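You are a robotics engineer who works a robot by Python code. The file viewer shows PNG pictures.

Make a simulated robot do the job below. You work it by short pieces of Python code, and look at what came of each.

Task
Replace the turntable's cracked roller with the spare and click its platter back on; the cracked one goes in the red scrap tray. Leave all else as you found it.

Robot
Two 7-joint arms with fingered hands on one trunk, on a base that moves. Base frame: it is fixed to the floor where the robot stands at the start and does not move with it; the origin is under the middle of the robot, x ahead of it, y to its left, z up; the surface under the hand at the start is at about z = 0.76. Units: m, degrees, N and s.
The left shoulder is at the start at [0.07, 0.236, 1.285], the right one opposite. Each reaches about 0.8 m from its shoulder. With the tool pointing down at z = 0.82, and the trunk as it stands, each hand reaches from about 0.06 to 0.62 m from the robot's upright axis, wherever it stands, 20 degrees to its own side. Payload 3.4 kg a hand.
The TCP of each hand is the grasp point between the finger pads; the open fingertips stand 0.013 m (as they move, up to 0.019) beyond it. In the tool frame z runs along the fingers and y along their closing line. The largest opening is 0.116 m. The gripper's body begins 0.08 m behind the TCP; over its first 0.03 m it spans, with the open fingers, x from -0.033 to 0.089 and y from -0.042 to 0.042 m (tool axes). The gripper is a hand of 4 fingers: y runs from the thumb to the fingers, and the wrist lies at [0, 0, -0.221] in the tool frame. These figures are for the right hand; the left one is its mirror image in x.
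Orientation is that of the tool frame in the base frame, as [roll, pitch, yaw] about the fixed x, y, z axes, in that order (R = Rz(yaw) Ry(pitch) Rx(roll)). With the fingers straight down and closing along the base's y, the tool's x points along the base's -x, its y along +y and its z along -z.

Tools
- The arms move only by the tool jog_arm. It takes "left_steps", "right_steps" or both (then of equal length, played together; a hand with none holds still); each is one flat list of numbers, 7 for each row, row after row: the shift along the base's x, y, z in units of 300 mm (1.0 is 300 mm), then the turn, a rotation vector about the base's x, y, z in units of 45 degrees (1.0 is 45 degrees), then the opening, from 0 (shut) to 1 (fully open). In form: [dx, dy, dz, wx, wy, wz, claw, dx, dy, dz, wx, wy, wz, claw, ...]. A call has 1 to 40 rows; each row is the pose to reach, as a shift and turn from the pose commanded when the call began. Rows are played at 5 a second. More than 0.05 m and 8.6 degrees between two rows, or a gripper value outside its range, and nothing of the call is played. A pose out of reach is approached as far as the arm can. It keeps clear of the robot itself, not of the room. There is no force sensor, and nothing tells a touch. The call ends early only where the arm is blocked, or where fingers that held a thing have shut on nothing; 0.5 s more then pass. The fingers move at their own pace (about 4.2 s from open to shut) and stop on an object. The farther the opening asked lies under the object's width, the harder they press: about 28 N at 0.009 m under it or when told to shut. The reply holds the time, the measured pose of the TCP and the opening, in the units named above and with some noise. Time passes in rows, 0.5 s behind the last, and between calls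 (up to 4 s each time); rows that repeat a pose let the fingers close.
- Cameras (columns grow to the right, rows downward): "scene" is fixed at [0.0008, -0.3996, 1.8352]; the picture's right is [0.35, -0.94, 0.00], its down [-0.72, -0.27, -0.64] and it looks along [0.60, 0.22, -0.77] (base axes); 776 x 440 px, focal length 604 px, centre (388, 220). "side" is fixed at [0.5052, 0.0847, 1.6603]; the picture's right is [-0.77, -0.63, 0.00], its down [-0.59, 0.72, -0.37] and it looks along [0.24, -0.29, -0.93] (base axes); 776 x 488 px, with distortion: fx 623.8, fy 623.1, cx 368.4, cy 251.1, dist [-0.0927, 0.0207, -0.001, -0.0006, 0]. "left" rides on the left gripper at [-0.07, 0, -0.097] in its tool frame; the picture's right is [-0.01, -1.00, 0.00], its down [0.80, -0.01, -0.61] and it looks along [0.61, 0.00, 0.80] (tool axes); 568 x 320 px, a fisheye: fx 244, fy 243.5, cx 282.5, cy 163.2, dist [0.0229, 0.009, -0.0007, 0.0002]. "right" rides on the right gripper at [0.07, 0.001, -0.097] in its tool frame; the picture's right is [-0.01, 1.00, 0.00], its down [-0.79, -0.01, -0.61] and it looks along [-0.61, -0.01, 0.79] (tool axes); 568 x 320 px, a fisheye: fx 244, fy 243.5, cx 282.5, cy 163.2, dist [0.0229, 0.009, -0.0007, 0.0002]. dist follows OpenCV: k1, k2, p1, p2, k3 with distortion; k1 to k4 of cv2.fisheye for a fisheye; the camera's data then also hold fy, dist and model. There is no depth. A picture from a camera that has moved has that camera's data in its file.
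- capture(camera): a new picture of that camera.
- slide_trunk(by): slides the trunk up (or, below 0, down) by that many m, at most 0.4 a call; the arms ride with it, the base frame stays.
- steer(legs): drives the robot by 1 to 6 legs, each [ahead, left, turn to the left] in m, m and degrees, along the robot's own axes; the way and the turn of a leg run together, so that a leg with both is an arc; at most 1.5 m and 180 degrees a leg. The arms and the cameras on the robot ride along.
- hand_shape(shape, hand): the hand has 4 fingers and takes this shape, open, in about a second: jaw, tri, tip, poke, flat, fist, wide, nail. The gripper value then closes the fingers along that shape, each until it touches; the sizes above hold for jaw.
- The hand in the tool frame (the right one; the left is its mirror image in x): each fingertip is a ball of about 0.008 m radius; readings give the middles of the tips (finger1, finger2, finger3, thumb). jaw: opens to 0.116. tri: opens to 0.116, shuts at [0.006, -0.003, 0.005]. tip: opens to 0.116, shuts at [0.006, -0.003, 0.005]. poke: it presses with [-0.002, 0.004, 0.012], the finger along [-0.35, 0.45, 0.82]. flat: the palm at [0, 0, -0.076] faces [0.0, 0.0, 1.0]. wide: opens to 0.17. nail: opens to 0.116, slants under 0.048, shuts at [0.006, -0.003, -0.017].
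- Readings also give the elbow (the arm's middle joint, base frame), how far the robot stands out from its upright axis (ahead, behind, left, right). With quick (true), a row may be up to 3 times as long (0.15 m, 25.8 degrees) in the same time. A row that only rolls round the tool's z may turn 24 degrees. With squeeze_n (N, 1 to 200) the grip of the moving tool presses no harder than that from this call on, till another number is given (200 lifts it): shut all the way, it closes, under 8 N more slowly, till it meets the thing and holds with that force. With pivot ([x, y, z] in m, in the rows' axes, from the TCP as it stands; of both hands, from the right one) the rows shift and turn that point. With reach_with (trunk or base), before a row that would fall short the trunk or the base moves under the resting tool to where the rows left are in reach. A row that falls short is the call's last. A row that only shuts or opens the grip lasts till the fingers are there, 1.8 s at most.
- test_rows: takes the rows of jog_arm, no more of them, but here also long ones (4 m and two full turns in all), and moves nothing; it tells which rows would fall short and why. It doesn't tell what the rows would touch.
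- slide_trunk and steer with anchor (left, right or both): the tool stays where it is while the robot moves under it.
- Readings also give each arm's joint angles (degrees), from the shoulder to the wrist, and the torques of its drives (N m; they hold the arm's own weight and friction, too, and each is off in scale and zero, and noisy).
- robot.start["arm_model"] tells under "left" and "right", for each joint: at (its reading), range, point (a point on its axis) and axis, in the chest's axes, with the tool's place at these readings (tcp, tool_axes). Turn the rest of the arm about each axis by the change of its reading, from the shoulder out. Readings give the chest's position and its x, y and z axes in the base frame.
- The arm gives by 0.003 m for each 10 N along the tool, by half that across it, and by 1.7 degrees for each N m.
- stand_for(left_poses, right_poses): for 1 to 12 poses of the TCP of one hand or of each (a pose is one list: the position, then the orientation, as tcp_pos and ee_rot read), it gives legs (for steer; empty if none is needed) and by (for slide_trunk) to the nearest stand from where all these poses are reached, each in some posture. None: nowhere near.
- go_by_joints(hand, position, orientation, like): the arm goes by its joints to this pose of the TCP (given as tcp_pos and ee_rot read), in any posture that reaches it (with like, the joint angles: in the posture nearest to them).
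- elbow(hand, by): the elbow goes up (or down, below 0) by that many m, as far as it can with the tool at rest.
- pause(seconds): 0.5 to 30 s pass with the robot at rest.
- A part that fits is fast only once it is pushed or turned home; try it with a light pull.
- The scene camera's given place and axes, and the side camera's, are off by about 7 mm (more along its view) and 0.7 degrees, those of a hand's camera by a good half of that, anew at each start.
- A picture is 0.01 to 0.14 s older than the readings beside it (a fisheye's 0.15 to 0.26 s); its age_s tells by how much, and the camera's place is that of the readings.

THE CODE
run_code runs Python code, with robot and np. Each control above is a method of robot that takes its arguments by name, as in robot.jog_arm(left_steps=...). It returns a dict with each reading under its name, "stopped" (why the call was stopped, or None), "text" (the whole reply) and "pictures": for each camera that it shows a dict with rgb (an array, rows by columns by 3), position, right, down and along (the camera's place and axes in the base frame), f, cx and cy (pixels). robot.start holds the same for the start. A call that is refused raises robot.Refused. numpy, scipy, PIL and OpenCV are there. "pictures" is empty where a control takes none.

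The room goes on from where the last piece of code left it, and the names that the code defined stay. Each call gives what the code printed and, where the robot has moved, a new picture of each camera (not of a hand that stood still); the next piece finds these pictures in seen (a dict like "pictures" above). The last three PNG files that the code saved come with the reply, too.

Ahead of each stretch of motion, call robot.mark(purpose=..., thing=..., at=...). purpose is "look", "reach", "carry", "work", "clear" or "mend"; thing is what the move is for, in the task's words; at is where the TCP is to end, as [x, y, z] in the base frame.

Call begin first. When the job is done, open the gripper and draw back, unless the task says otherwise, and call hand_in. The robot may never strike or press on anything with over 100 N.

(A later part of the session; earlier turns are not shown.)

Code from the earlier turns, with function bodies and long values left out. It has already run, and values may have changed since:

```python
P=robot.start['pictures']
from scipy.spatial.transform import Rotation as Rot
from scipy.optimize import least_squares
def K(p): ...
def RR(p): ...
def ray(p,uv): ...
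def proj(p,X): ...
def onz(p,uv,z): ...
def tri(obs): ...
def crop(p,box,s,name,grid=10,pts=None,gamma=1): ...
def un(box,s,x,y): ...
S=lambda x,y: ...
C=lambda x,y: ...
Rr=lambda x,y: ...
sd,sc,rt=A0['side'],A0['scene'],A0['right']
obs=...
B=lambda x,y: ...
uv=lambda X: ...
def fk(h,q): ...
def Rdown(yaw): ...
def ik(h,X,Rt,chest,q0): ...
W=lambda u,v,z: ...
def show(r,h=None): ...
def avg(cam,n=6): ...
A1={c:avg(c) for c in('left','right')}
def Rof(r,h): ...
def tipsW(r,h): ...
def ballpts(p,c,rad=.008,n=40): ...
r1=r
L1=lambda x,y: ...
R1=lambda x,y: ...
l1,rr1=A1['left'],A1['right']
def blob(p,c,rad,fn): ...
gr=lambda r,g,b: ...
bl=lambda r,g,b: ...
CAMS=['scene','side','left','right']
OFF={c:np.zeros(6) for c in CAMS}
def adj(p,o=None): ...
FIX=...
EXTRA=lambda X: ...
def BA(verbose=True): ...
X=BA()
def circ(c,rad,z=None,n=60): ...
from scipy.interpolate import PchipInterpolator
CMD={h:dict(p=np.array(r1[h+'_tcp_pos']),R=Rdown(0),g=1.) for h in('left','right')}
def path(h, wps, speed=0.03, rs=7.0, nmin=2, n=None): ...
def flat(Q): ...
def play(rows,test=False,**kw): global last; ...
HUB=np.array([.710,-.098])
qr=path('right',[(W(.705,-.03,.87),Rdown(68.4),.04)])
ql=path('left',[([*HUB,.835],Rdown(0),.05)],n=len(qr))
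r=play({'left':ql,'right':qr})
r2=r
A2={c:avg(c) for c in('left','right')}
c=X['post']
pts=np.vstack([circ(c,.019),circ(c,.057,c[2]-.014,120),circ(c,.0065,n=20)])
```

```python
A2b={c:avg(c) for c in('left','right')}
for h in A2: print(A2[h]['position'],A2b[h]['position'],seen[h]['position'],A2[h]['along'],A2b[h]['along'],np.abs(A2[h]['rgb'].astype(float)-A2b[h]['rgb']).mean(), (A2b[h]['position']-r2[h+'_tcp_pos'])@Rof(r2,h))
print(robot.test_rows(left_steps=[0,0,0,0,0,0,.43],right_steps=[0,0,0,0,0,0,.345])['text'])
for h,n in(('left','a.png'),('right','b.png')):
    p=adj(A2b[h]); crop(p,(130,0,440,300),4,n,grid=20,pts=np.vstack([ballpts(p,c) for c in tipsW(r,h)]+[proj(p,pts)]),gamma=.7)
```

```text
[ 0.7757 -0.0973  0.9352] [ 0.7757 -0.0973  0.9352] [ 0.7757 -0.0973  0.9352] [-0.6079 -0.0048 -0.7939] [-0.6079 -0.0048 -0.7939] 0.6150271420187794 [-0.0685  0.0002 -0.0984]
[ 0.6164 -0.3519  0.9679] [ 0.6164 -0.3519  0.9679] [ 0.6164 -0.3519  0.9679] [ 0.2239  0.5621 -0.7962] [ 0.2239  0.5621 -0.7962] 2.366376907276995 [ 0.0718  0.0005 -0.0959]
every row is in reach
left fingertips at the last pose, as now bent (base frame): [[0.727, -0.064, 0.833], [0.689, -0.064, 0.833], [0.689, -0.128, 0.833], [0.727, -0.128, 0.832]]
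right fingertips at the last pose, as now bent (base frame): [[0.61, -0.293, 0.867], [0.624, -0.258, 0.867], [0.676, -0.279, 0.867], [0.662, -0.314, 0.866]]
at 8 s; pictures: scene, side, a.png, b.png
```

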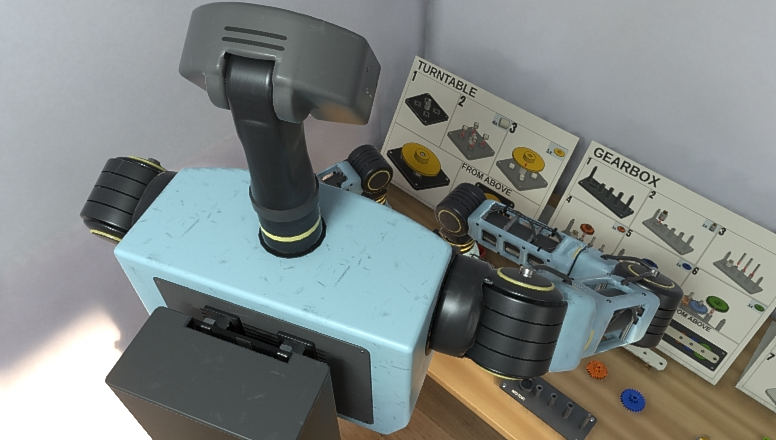

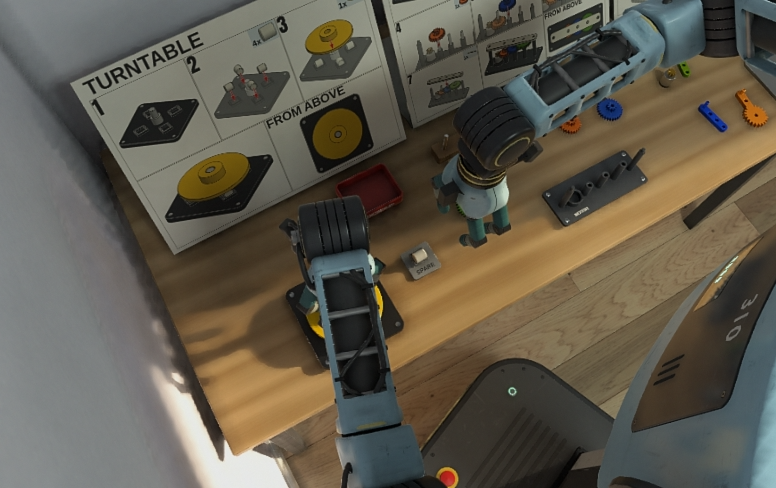

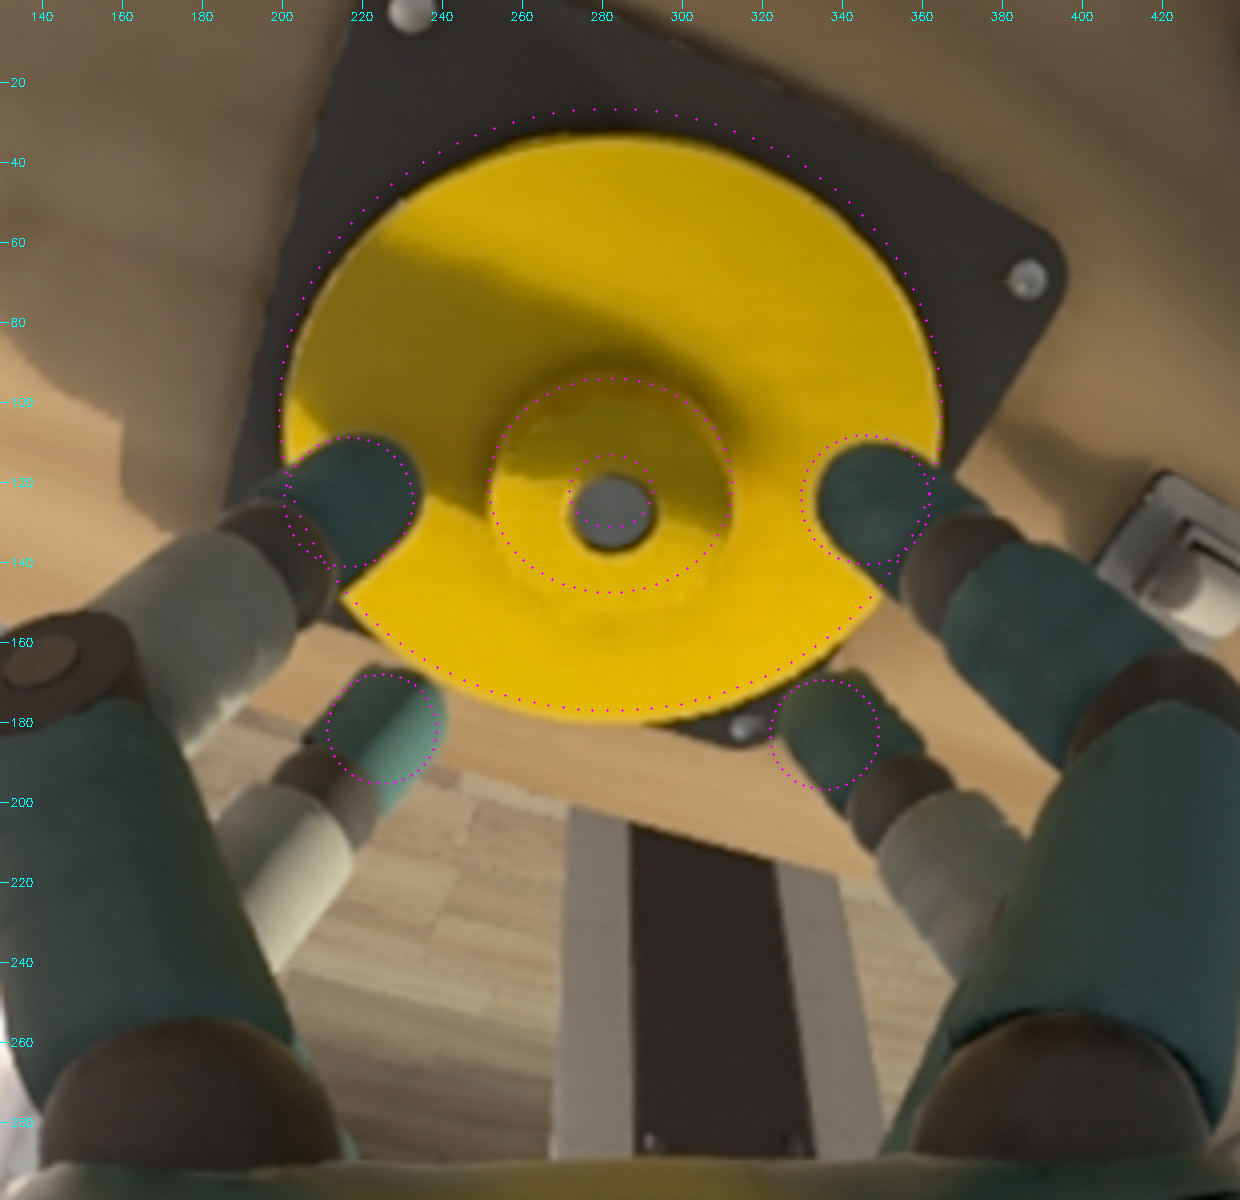

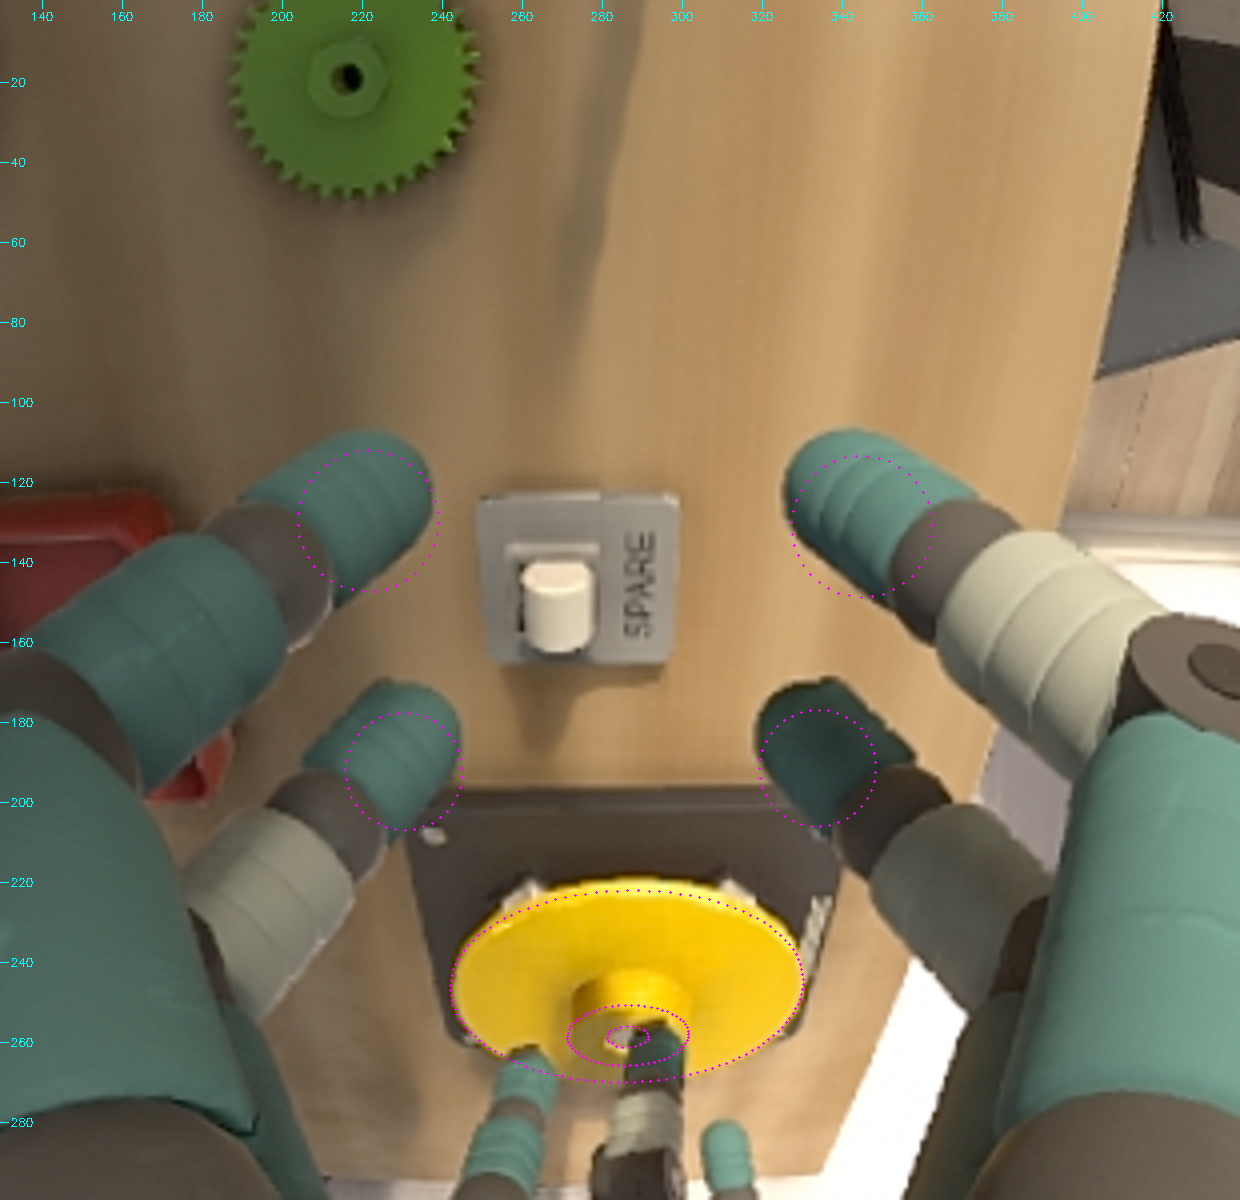

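```python
CMD['left']['p']=np.array([.708,-.096,.837]); CMD['right']['p']=np.array([.6428,-.286,.871])
MOUNT={'left':np.array([-.07,0,-.097]),'right':np.array([.07,.001,-.097])}
MR={h:Rot.from_matrix([Rof(a,h).T@RR(b[h]) for a,b in((robot.start,P),(r1,A1),(r2,A2))]).mean().as_matrix() for h in MOUNT}
def setpose(p,tcp,sig=.0005):
    h=p['cam']; Rt=RR(p)@MR[h].T; p.setdefault('pos_read',p['position']); p['tcp']=np.array(tcp,float); p['Rt']=Rt; p['position']=p['tcp']+Rt@MOUNT[h]; p['sig']=sig; p['d']=np.zeros(6); return p
def view(h,n=6): return setpose(avg(h,n),CMD[h]['p'])
setpose(rt,[.4888,-.2918,.9477],.001); setpose(l1,[.6652,-.0557,.9203]); setpose(rr1,[.7592,-.464,.9476])
l2=setpose(A2b['left'],CMD['left']['p']); rr2=setpose(A2b['right'],CMD['right']['p'])
def toolcam(h):
    p=dict(A1[h]); p['position']=MOUNT[h]; p['right'],p['down'],p['along']=MR[h].T; p.pop('d',None); p.pop('sig',None); return p
TC={h:toolcam(h) for h in MOUNT}
Q2=lambda x,y:un((130,0),4,x,y)
FIX=[]
for h,qs in(('left',[(158.8,125),(175.5,178.5),(390.3,180.5),(408,128.3)]),('right',[(413.3,125.3),(394.5,182.2),(167.5,183.2),(149,126.3)])):
    FIX+=[(TC[h],np.array(c),q,1.5) for c,q in zip(r1[h+'_fingertips'],qs)]
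for h,qs in(('left',[(358,499),(392,721),(836,727),(881,507)]),('right',[(850,498),(815,741),(403,741),(366,499)])):
    FIX+=[(TC[h],np.array(c),Q2(*q),1.) for c,q in zip(r2[h+'_fingertips'],qs)]
obs['post']+=[(l2,Q2(613,513))]; obs['sBL']+=[(l2,Q2(411,10))]; obs['sBR']+=[(l2,Q2(1028,279)),(rr2,Q2(433,835))]; obs['sFR']+=[(l2,Q2(745,727))]
obs['spare']+=[(rr2,Q2(558,606))]
def adj(p,o=None,d=None):
    o=OFF[p['cam']] if o is None else o; d=p.get('d',np.zeros(6)) if d is None else d
    q=dict(p); R=RR(p); q['position']=p['position']+R@o[:3]+d[:3]; R=Rot.from_rotvec(d[3:]).as_matrix()@R@Rot.from_rotvec(o[3:]).as_matrix()
    q['right'],q['down'],q['along']=R.T; return q
def BA():
    names=list(obs); X0=np.concatenate([tri(obs[n])[0] for n in names]); N=len(X0)
    vs=list({id(p):p for n in names for p,q in obs[n] if 'sig' in p}.values())
    def f(x):
        o={c:x[6*i:6*i+6] for i,c in enumerate(CAMS)}; X=dict(zip(names,x[24:24+N].reshape(-1,3))); res=[]; cache={}
        D={id(p):d for p,d in zip(vs,x[24+N:].reshape(-1,6))}
        def aj(p):
            if id(p) not in cache: cache[id(p)]=adj(p,o[p['cam']],D.get(id(p),np.zeros(6)))
            return cache[id(p)]
        for n in names:
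            for p,q in obs[n]: res+=list((proj(aj(p),X[n])[0]-q)/(.6 if n in('spare','green','blue') else .35))
        for p,c,q,s in FIX: res+=list((proj(aj(p),c)[0]-q)/s)
        for p in vs: res+=list(D[id(p)][:3]/p['sig'])+list(D[id(p)][3:]/.0012)
        for c in CAMS:
            k=1 if c in('scene','side') else .55
            res+=list(o[c]/(k*np.array([.006,.006,.009,.009,.009,.009])))
        zs=np.array([X[n][2] for n in('sFL','sFR','sBR','sBL')]); res+=list((zs-zs.mean())/.0002)
        res+=list((np.mean([X[n] for n in('sFL','sFR','sBR','sBL')],0)-X['post'])[:2]/.0003)
        return np.array(res+EXTRA(X))
    s=least_squares(f,np.r_[np.concatenate([OFF[c] for c in CAMS]),X0,np.zeros(6*len(vs))],x_scale=.001,max_nfev=8); cov=np.sqrt(np.diag(np.linalg.inv(s.jac.T@s.jac)))
    for i,c in enumerate(CAMS): OFF[c]=s.x[6*i:6*i+6]; print(c,OFF[c],cov[6*i:6*i+6])
    for p,d in zip(vs,s.x[24+N:].reshape(-1,6)): p['d']=d; print(' view',p['cam'],p['tcp'],d)
    X=dict(zip(names,s.x[24:24+N].reshape(-1,3)))
    for i,n in enumerate(names): print(n,X[n],cov[24+3*i:27+3*i],[round(float(np.linalg.norm(proj(adj(p),X[n])[0]-q)),1) for p,q in obs[n]])
    print('fix',[(proj(adj(p),c)[0]-q).round(1).tolist() for p,c,q,_ in FIX])
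    print('chi',2*s.cost,len(s.fun)-len(s.x)); return X
X=BA()
```

```text
scene [-0.0008 -0.0001 -0.0052  0.0028 -0.0016  0.0003] [0.0051 0.005  0.0052 0.0038 0.0038 0.0031]
side [-0.0023 -0.0006  0.0037  0.0038 -0.0048 -0.0002] [0.004  0.0043 0.0029 0.0046 0.0042 0.003 ]
left [-0.0018 -0.0018 -0.0059 -0.0021  0.0046 -0.0018] [0.0005 0.0005 0.0006 0.0034 0.0031 0.0026]
right [-0.0017 -0.0023  0.0026  0.0043  0.0155 -0.0002] [0.0004 0.0004 0.0005 0.0029 0.0022 0.0019]
 view left [ 0.6652 -0.0557  0.9203] [-0.      0.0001  0.     -0.      0.0002 -0.0002]
 view right [ 0.7592 -0.464   0.9476] [ 0.0001  0.      0.0001  0.0003 -0.0002 -0.0001]
 view left [ 0.708 -0.096  0.837] [ 0.0003 -0.0005  0.0001 -0.0007 -0.0003  0.0003]
 view right [ 0.4888 -0.2918  0.9477] [-0.0004  0.0014 -0.0002  0.0006  0.0003  0.0007]
 view right [ 0.6428 -0.286   0.871 ] [-0.0003  0.     -0.0001 -0.0001  0.0004  0.0004]
post [ 0.709  -0.0961  0.8044] [0.0005 0.0005 0.0007] [0.1, 0.1, 0.3, 0.0, 0.2]
sFL [ 0.6763 -0.0203  0.7698] [0.0007 0.0006 0.0008] [0.0, 0.1, 0.1]
sFR [ 0.6338 -0.1283  0.7698] [0.0006 0.0005 0.0008] [0.1, 0.2, 0.2, 0.1, 0.3]
sBR [ 0.7419 -0.1714  0.7698] [0.0005 0.0005 0.0007] [0.1, 0.2, 0.3, 0.1, 0.2, 0.1, 0.2]
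sBL [ 0.7842 -0.0632  0.7698] [0.0006 0.0006 0.0008] [0.1, 0.1, 0.2, 0.1]
spare [ 0.675  -0.2335  0.7714] [0.0006 0.0006 0.0009] [0.1, 0.1, 0.2, 0.1, 0.2]
green [ 0.6666 -0.3604  0.7625] [0.0009 0.0011 0.0014] [0.1, 0.2, 0.1]
blue [ 0.5869 -0.6621  0.7644] [0.0018 0.003  0.0029] [0.1, 0.2, 0.1]
fix [[1.2, 1.4], [-0.9, 0.7], [-2.1, -0.7], [0.9, -0.4], [-0.9, -0.0], [-0.5, 0.0], [1.0, 1.1], [0.3, 0.7], [0.8, -0.0], [0.1, 1.2], [-0.6, 1.2], [-1.0, -2.2], [0.6, -0.1], [-1.1, 0.3], [-0.8, 1.1], [-0.3, -1.6]]
chi 50.682161078583796 84
at 8 s; pictures: none, as the robot has not moved
```

```python
HUB=np.array([.709,-.0961]); ZG=.804
def grip(Q,g,n=1):
    q=Q[-1].copy(); q[6]=g/.116; return np.vstack([Q]+[q]*n)
robot.mark(purpose='reach',thing='platter',at=[*HUB,ZG])
q=path('left',[([*HUB,.82],None,.038),([*HUB,ZG],None,.034)],speed=.01)
r=play({'left':grip(q,0,1)}); show(r,'left'); r3=r
l3=view('left'); rr3=view('right')
c=X['post']; pts=np.vstack([circ(c,.019),circ(c,.057,c[2]-.014,120),circ(c,.0065,n=20)])
crop(l3,(150,40,420,240),5,'a.png',grid=20,pts=proj(adj(l3),pts),gamma=.7)
crop(rr3,(220,190,360,320),8,'b.png',gamma=.8)
```

```text
left cmd [ 0.709  -0.0961  0.804 ] meas-cmd [-0.0014  0.0013  0.0013]
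time 11.5
stopped None
robot x, y, heading [0.273, -0.1738, 0.0]
chest position [0.2739, -0.1724, 1.2849]
left_tcp_pos [0.7076, -0.0948, 0.8053]
left_ee_rot [179.7, 0.1, -179.9]
left_grip_width 0.0224
left_fingertips [[-0.0183, 0.0151, 0.0039], [0.0184, 0.0129, 0.0029], [0.019, -0.0143, 0.0026], [-0.0186, -0.0162, 0.0035]]
left_joint angles [21.2, 8.2, -40.5, 81.8, 19.4, -93.2, 128.2]
left_joint torques [7.8, -2.92, 1.57, 4.44, 0.37, 0.72, -0.07]
left_elbow [0.4609, 0.0825, 1.0373]
L elbow uv [0.3982 0.2464 1.0373]
at 11 s; pictures: scene, left, side, a.png, b.png
```

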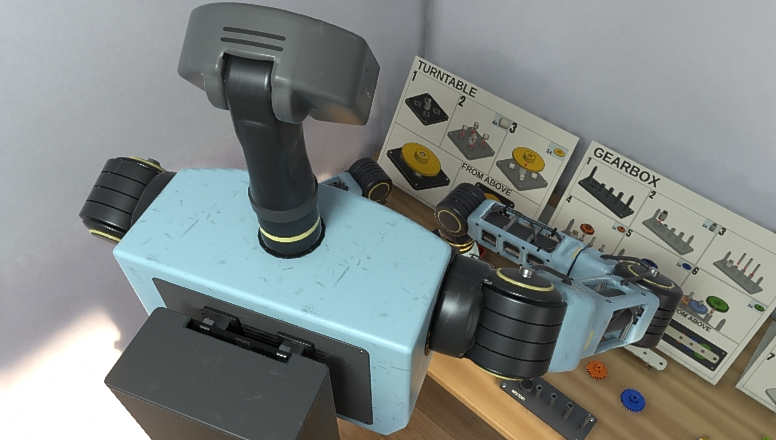

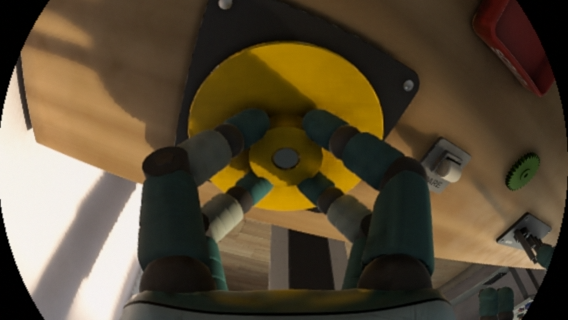

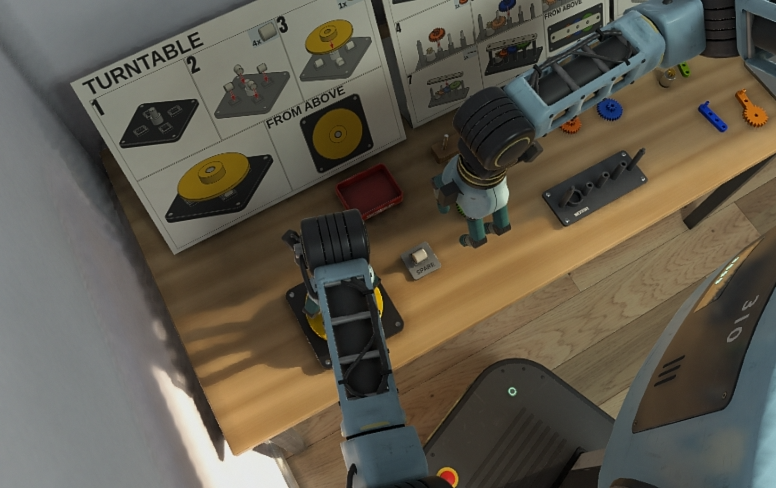

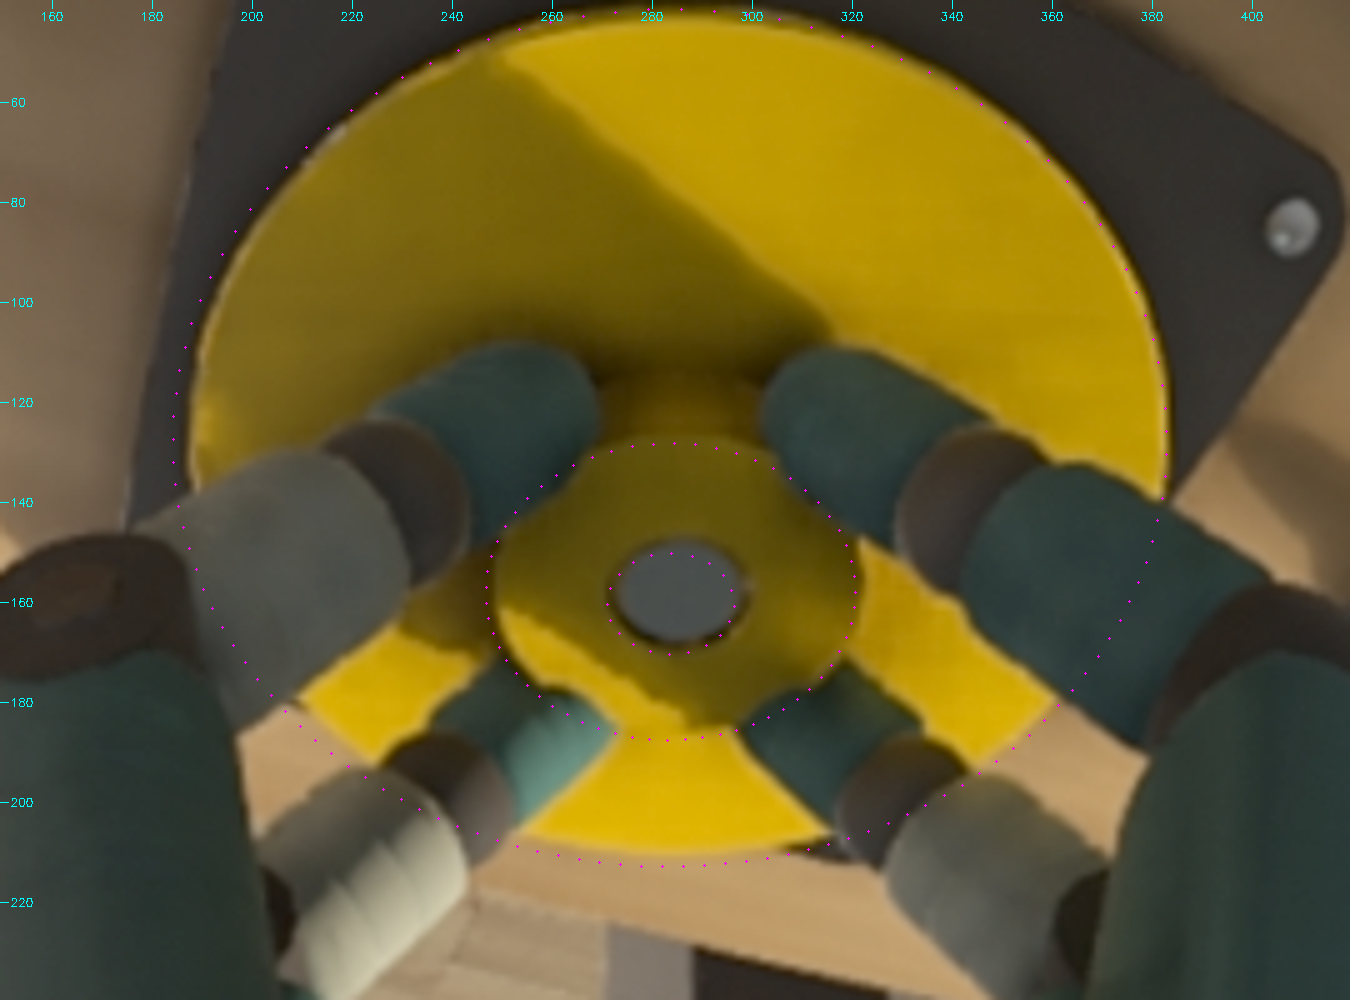

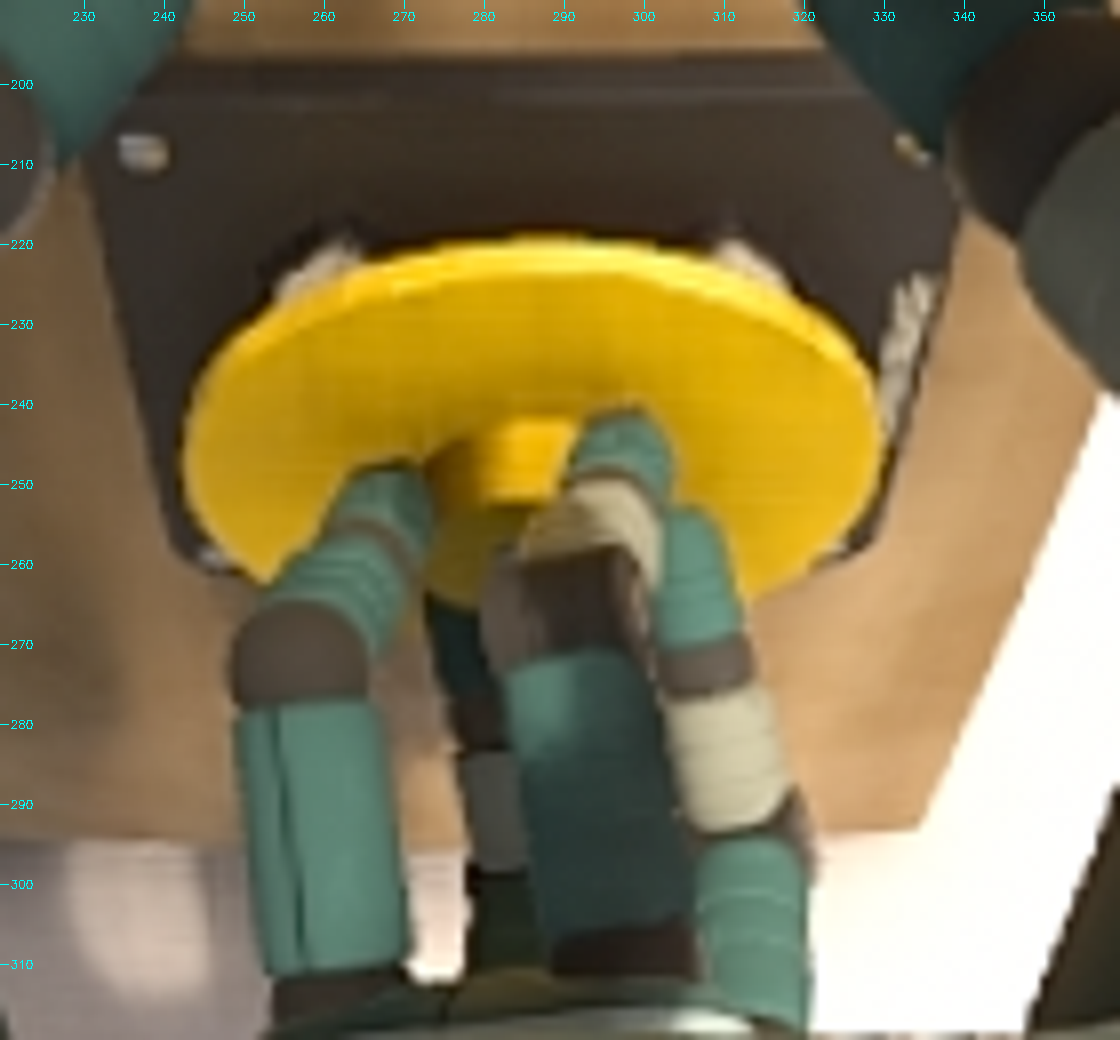

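```python
robot.mark(purpose='work',thing='platter',at=[*HUB,ZG+.015])
r=play({'left':path('left',[([*HUB,ZG+.015],None,None)],speed=.003)}); show(r,'left'); r4=r
l4=view('left'); rr4=view('right')
crop(l4,(150,40,420,240),5,'a.png',grid=20,pts=proj(adj(l3),pts),gamma=.7)
crop(rr4,(220,190,360,320),8,'b.png',gamma=.8)
```

```text
left cmd [ 0.709  -0.0961  0.819 ] meas-cmd [-0.0046  0.0002 -0.0003]
time 13.6
stopped None
robot x, y, heading [0.2729, -0.1738, 0.0]
chest position [0.2721, -0.1724, 1.2861]
left_tcp_pos [0.7044, -0.0959, 0.8187]
left_ee_rot [179.8, -0.6, 179.9]
left_grip_width 0.0214
left_fingertips [[-0.0197, 0.0178, 0.0048], [0.0194, 0.0048, -0.0004], [0.0189, -0.0047, 0.0009], [-0.0202, -0.0179, 0.0028]]
left_joint angles [21.9, 9.1, -41.0, 84.1, 21.2, -95.8, 129.0]
left_joint torques [14.16, -2.64, 4.31, 5.79, -1.43, 2.52, -0.05]
left_elbow [0.4642, 0.0871, 1.0407]
L elbow uv [0.3995 0.2519 1.0407]
at 14 s; pictures: scene, left, side, a.png, b.png
```

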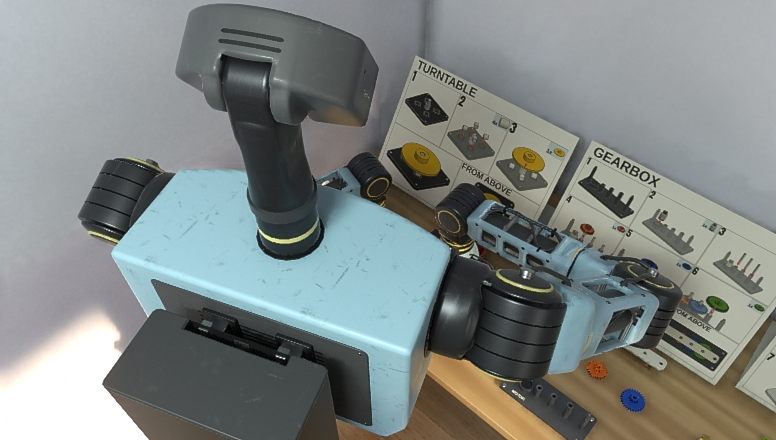

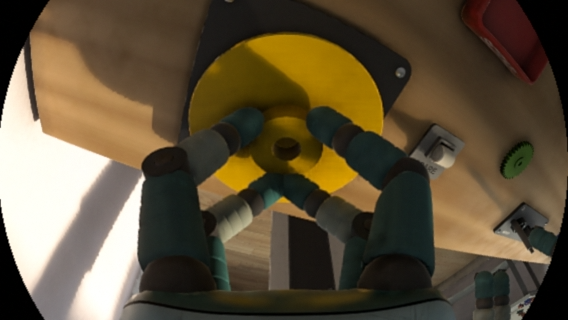

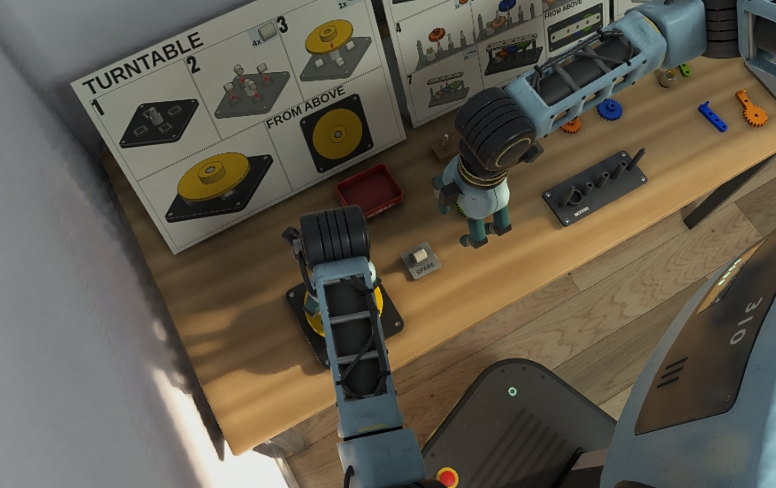

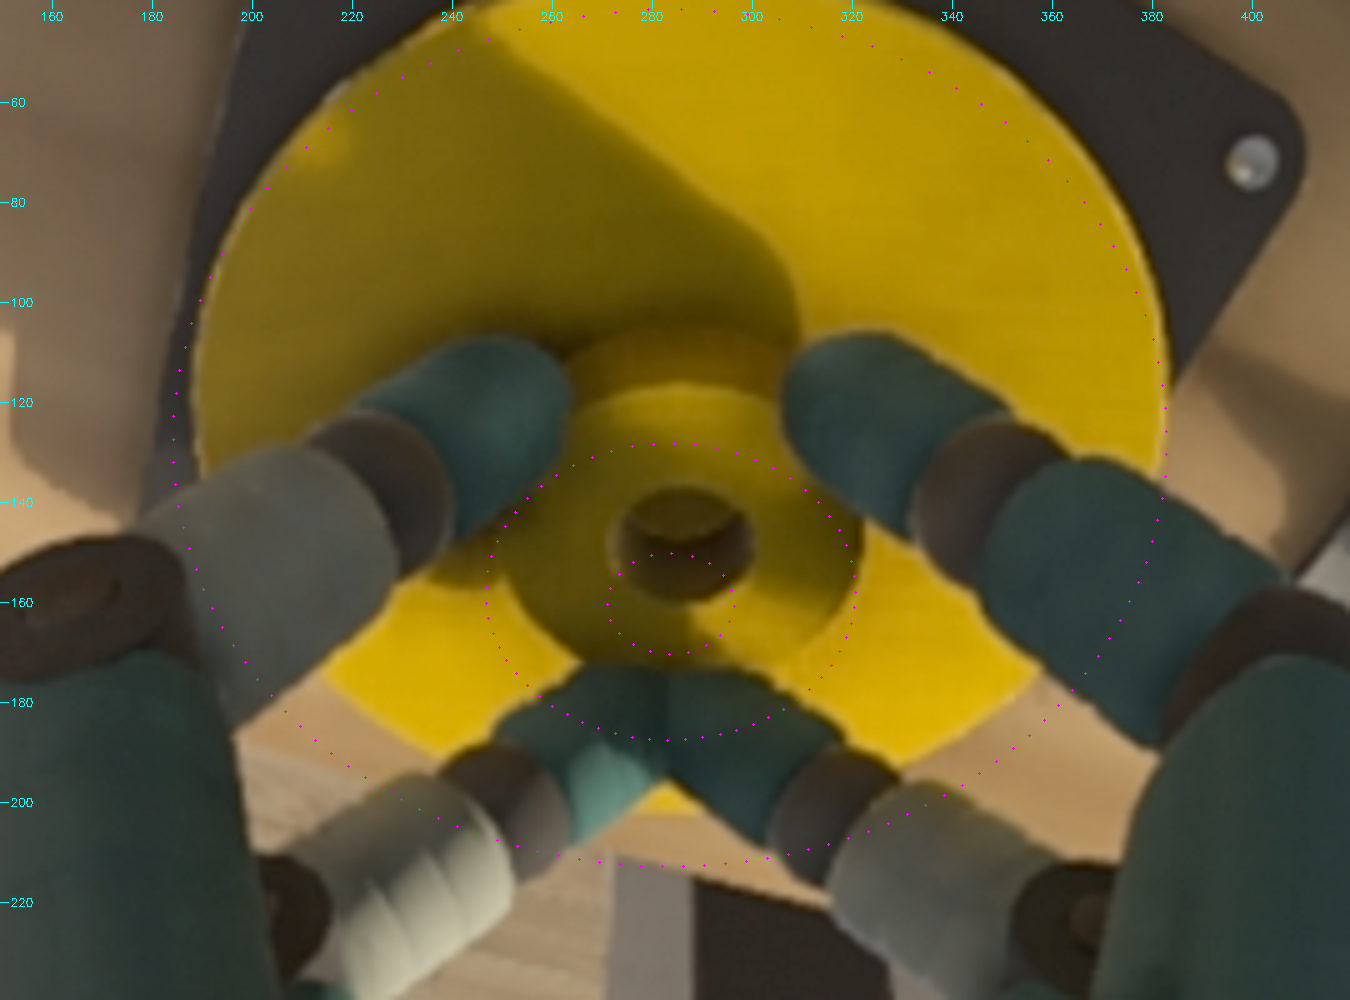

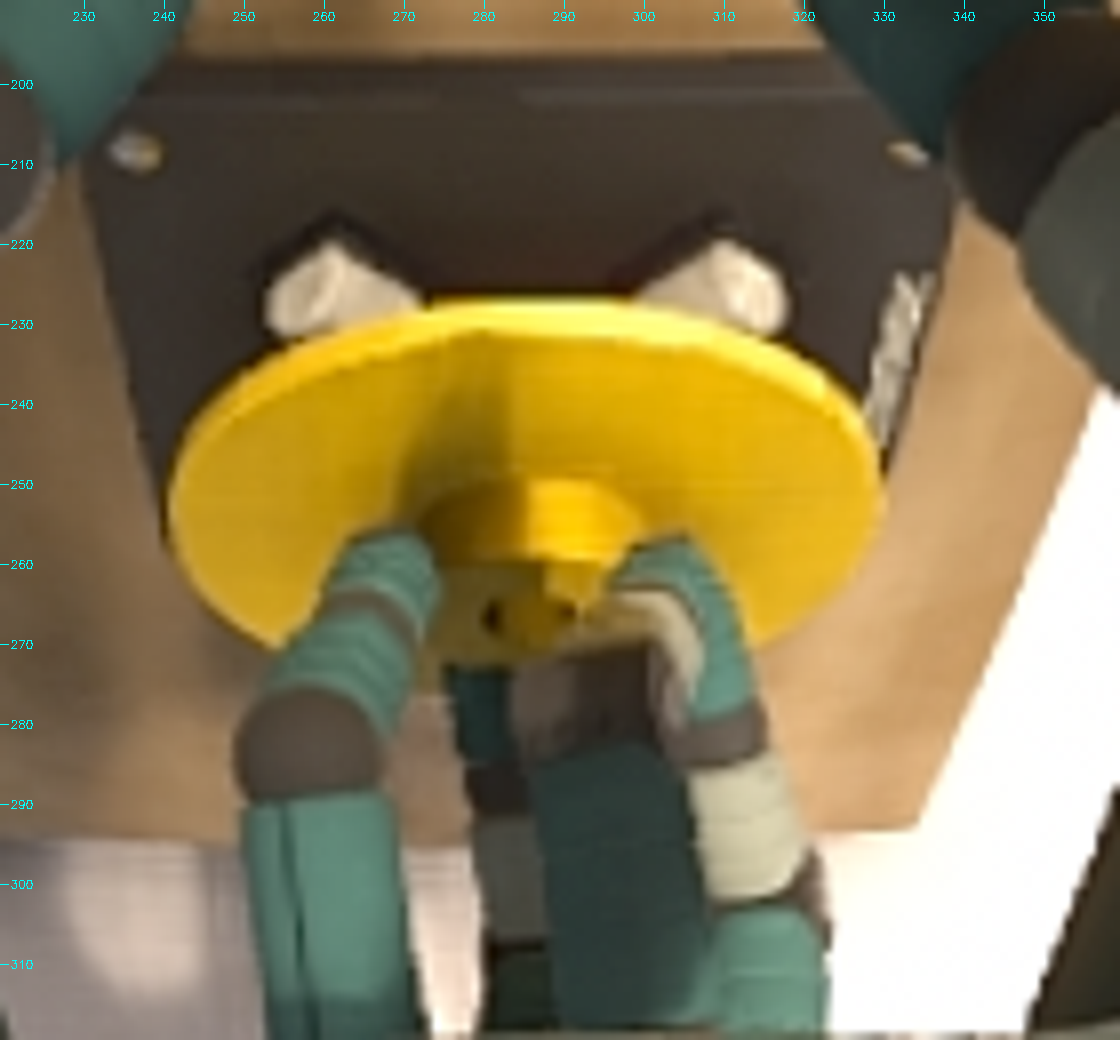

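```python
robot.mark(purpose='mend',thing='platter',at=[HUB[0]-.019,HUB[1],ZG+.006])
q=path('left',[([HUB[0]-.004,HUB[1],ZG+.0135],None,None),([HUB[0]-.0045,HUB[1],ZG+.0055],None,None)],speed=.004)
q=grip(q,.05)
e=q[-1].copy(); e[:3]=np.array([HUB[0]-.0188,HUB[1],ZG+.0055])-CMD['left']['p']
q=np.vstack([q,(q[-1]+e)/2,e])
r=play({'left':q}); show(r,'left'); r5=r
l5=view('left'); rr5=view('right'); rr5['d']=rr2['d']
crop(l5,(150,10,420,210),5,'a.png',grid=20,pts=proj(adj(l5),pts),gamma=.7)
crop(rr5,(220,190,360,320),8,'b.png',gamma=.8,pts=proj(adj(rr2),pts))
```

```text
left cmd [ 0.6902 -0.0961  0.8095] meas-cmd [0.0004 0.     0.0006]
time 16.5
stopped None
robot x, y, heading [0.273, -0.1738, 0.0]
chest position [0.274, -0.1731, 1.2846]
left_tcp_pos [0.6906, -0.0961, 0.8101]
left_ee_rot [180.0, 0.0, -180.0]
left_grip_width 0.0517
left_fingertips [[-0.0192, 0.0336, 0.0048], [0.0194, 0.0326, 0.0039], [0.0189, -0.0335, 0.0041], [-0.0197, -0.0345, 0.0035]]
left_joint angles [18.6, 10.3, -41.5, 87.3, 19.8, -94.7, 130.2]
left_joint torques [8.13, -1.63, 2.05, 5.04, -0.02, 0.02, -0.02]
left_elbow [0.4467, 0.0948, 1.0334]
L elbow uv [0.3804 0.2526 1.0334]
at 17 s; pictures: scene, left, side, a.png, b.png
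```

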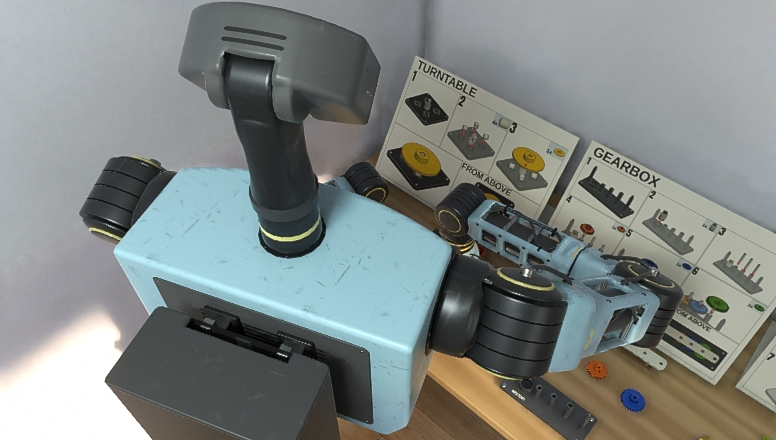

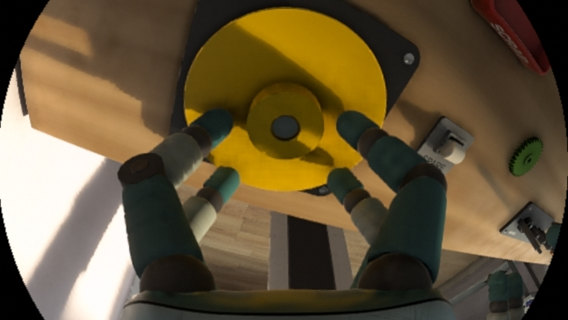

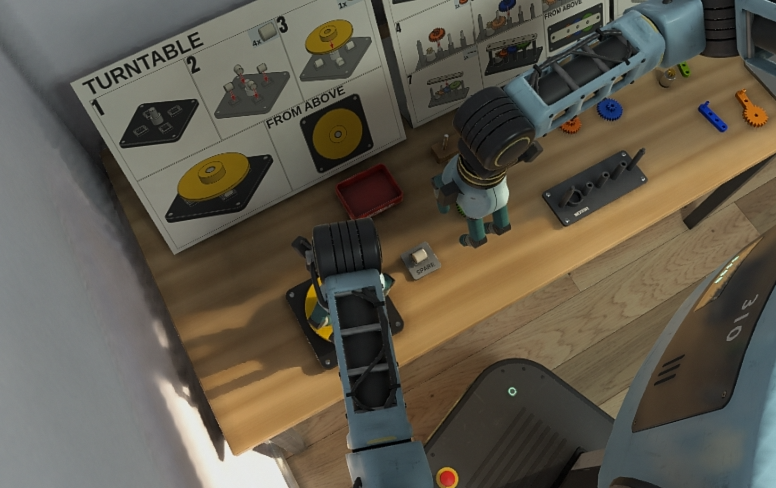

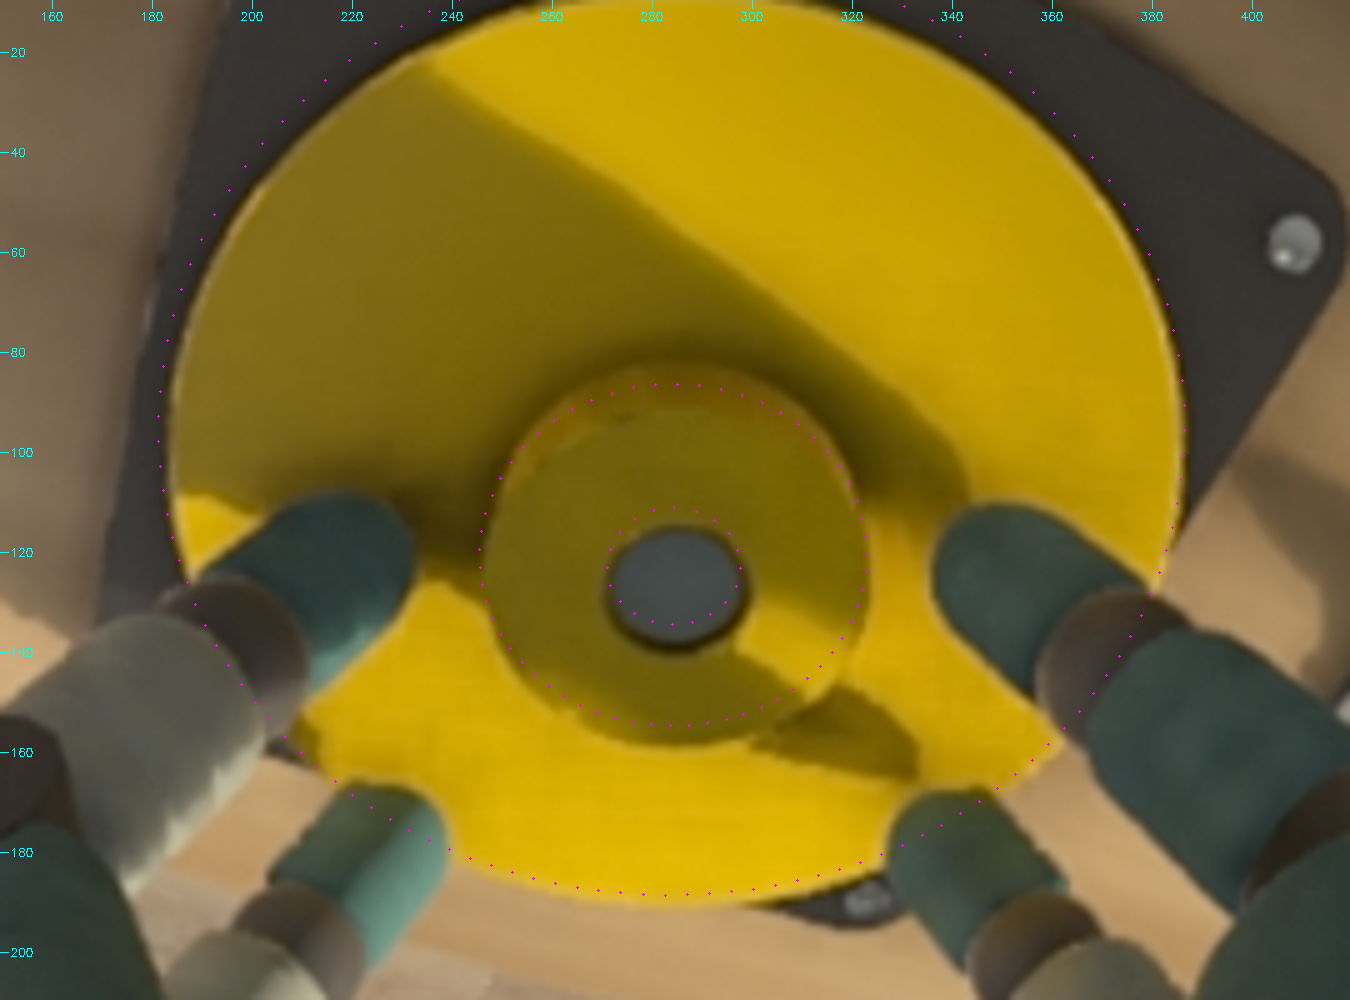

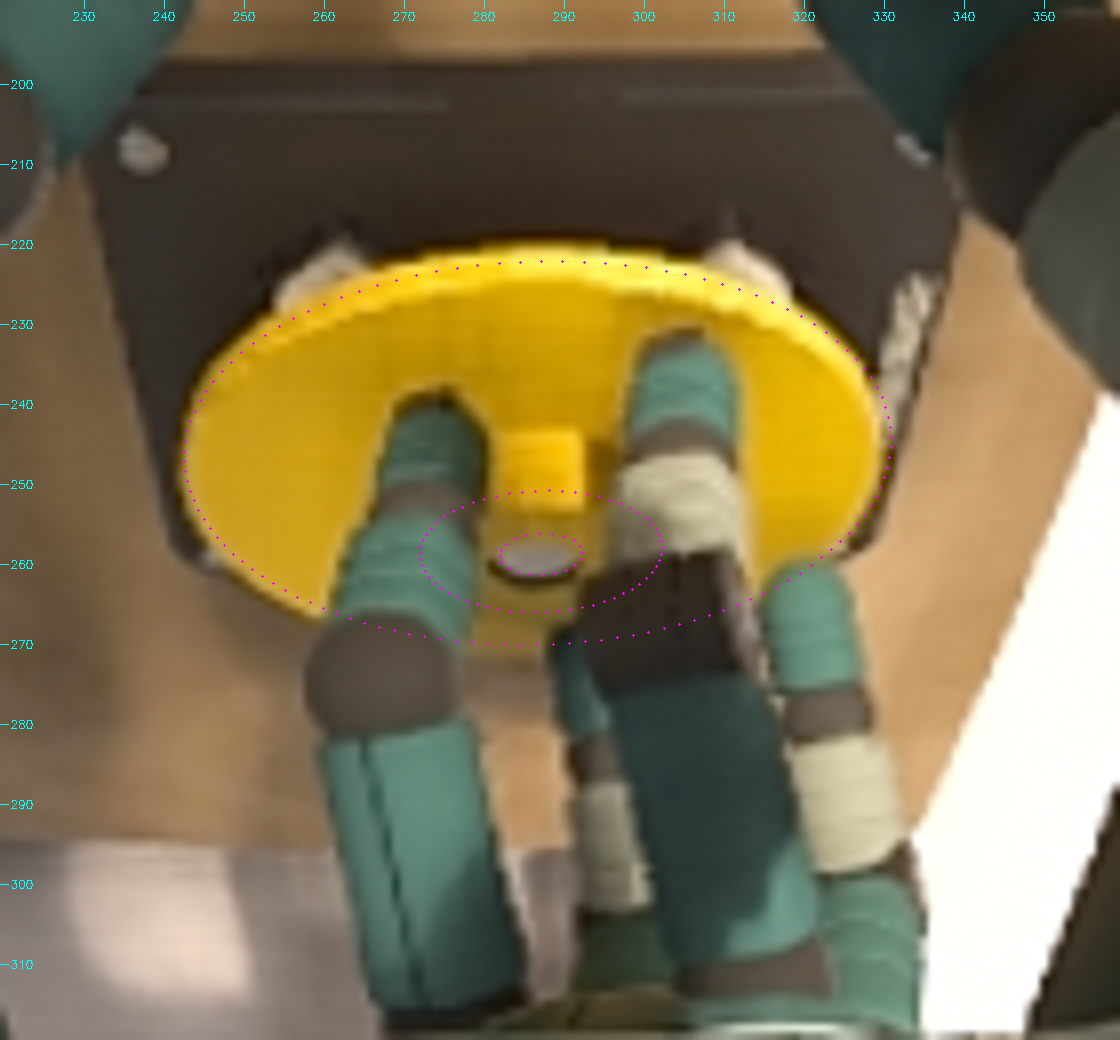

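```python
l5=view('left'); rr5=view('right'); rr5['d']=rr2['d']
print(l5['pos_read'],l5['position'],l5['along'])
sp=np.array([X[k] for k in('sFL','sFR','sBR','sBL','post')])
crop(l5,(150,10,420,210),5,'a.png',grid=20,pts=np.vstack([proj(adj(l5),np.vstack([pts,sp]))]+[ballpts(adj(TC['left']),np.array(c)) for c in r5['left_fingertips']]),gamma=.7)
def edge(p):
    a=p['rgb'][212:228,280:296].astype(float); y=(a[...,0]).mean(1); t=(y[:3].mean()+y.max())/2; i=np.argmax(y>t); return 212+i-1+(t-y[i-1])/(y[i]-y[i-1])
print([edge(p) for p in(rr2,rr3,rr5)])
```

```text
[ 0.7573 -0.095   0.9072] [ 0.7602 -0.0962  0.9065] [-0.6068 -0.0047 -0.7949]
[np.float64(219.6060070671378), np.float64(219.72168577750955), np.float64(220.48172959805115)]
at 17 s; pictures: a.png
```

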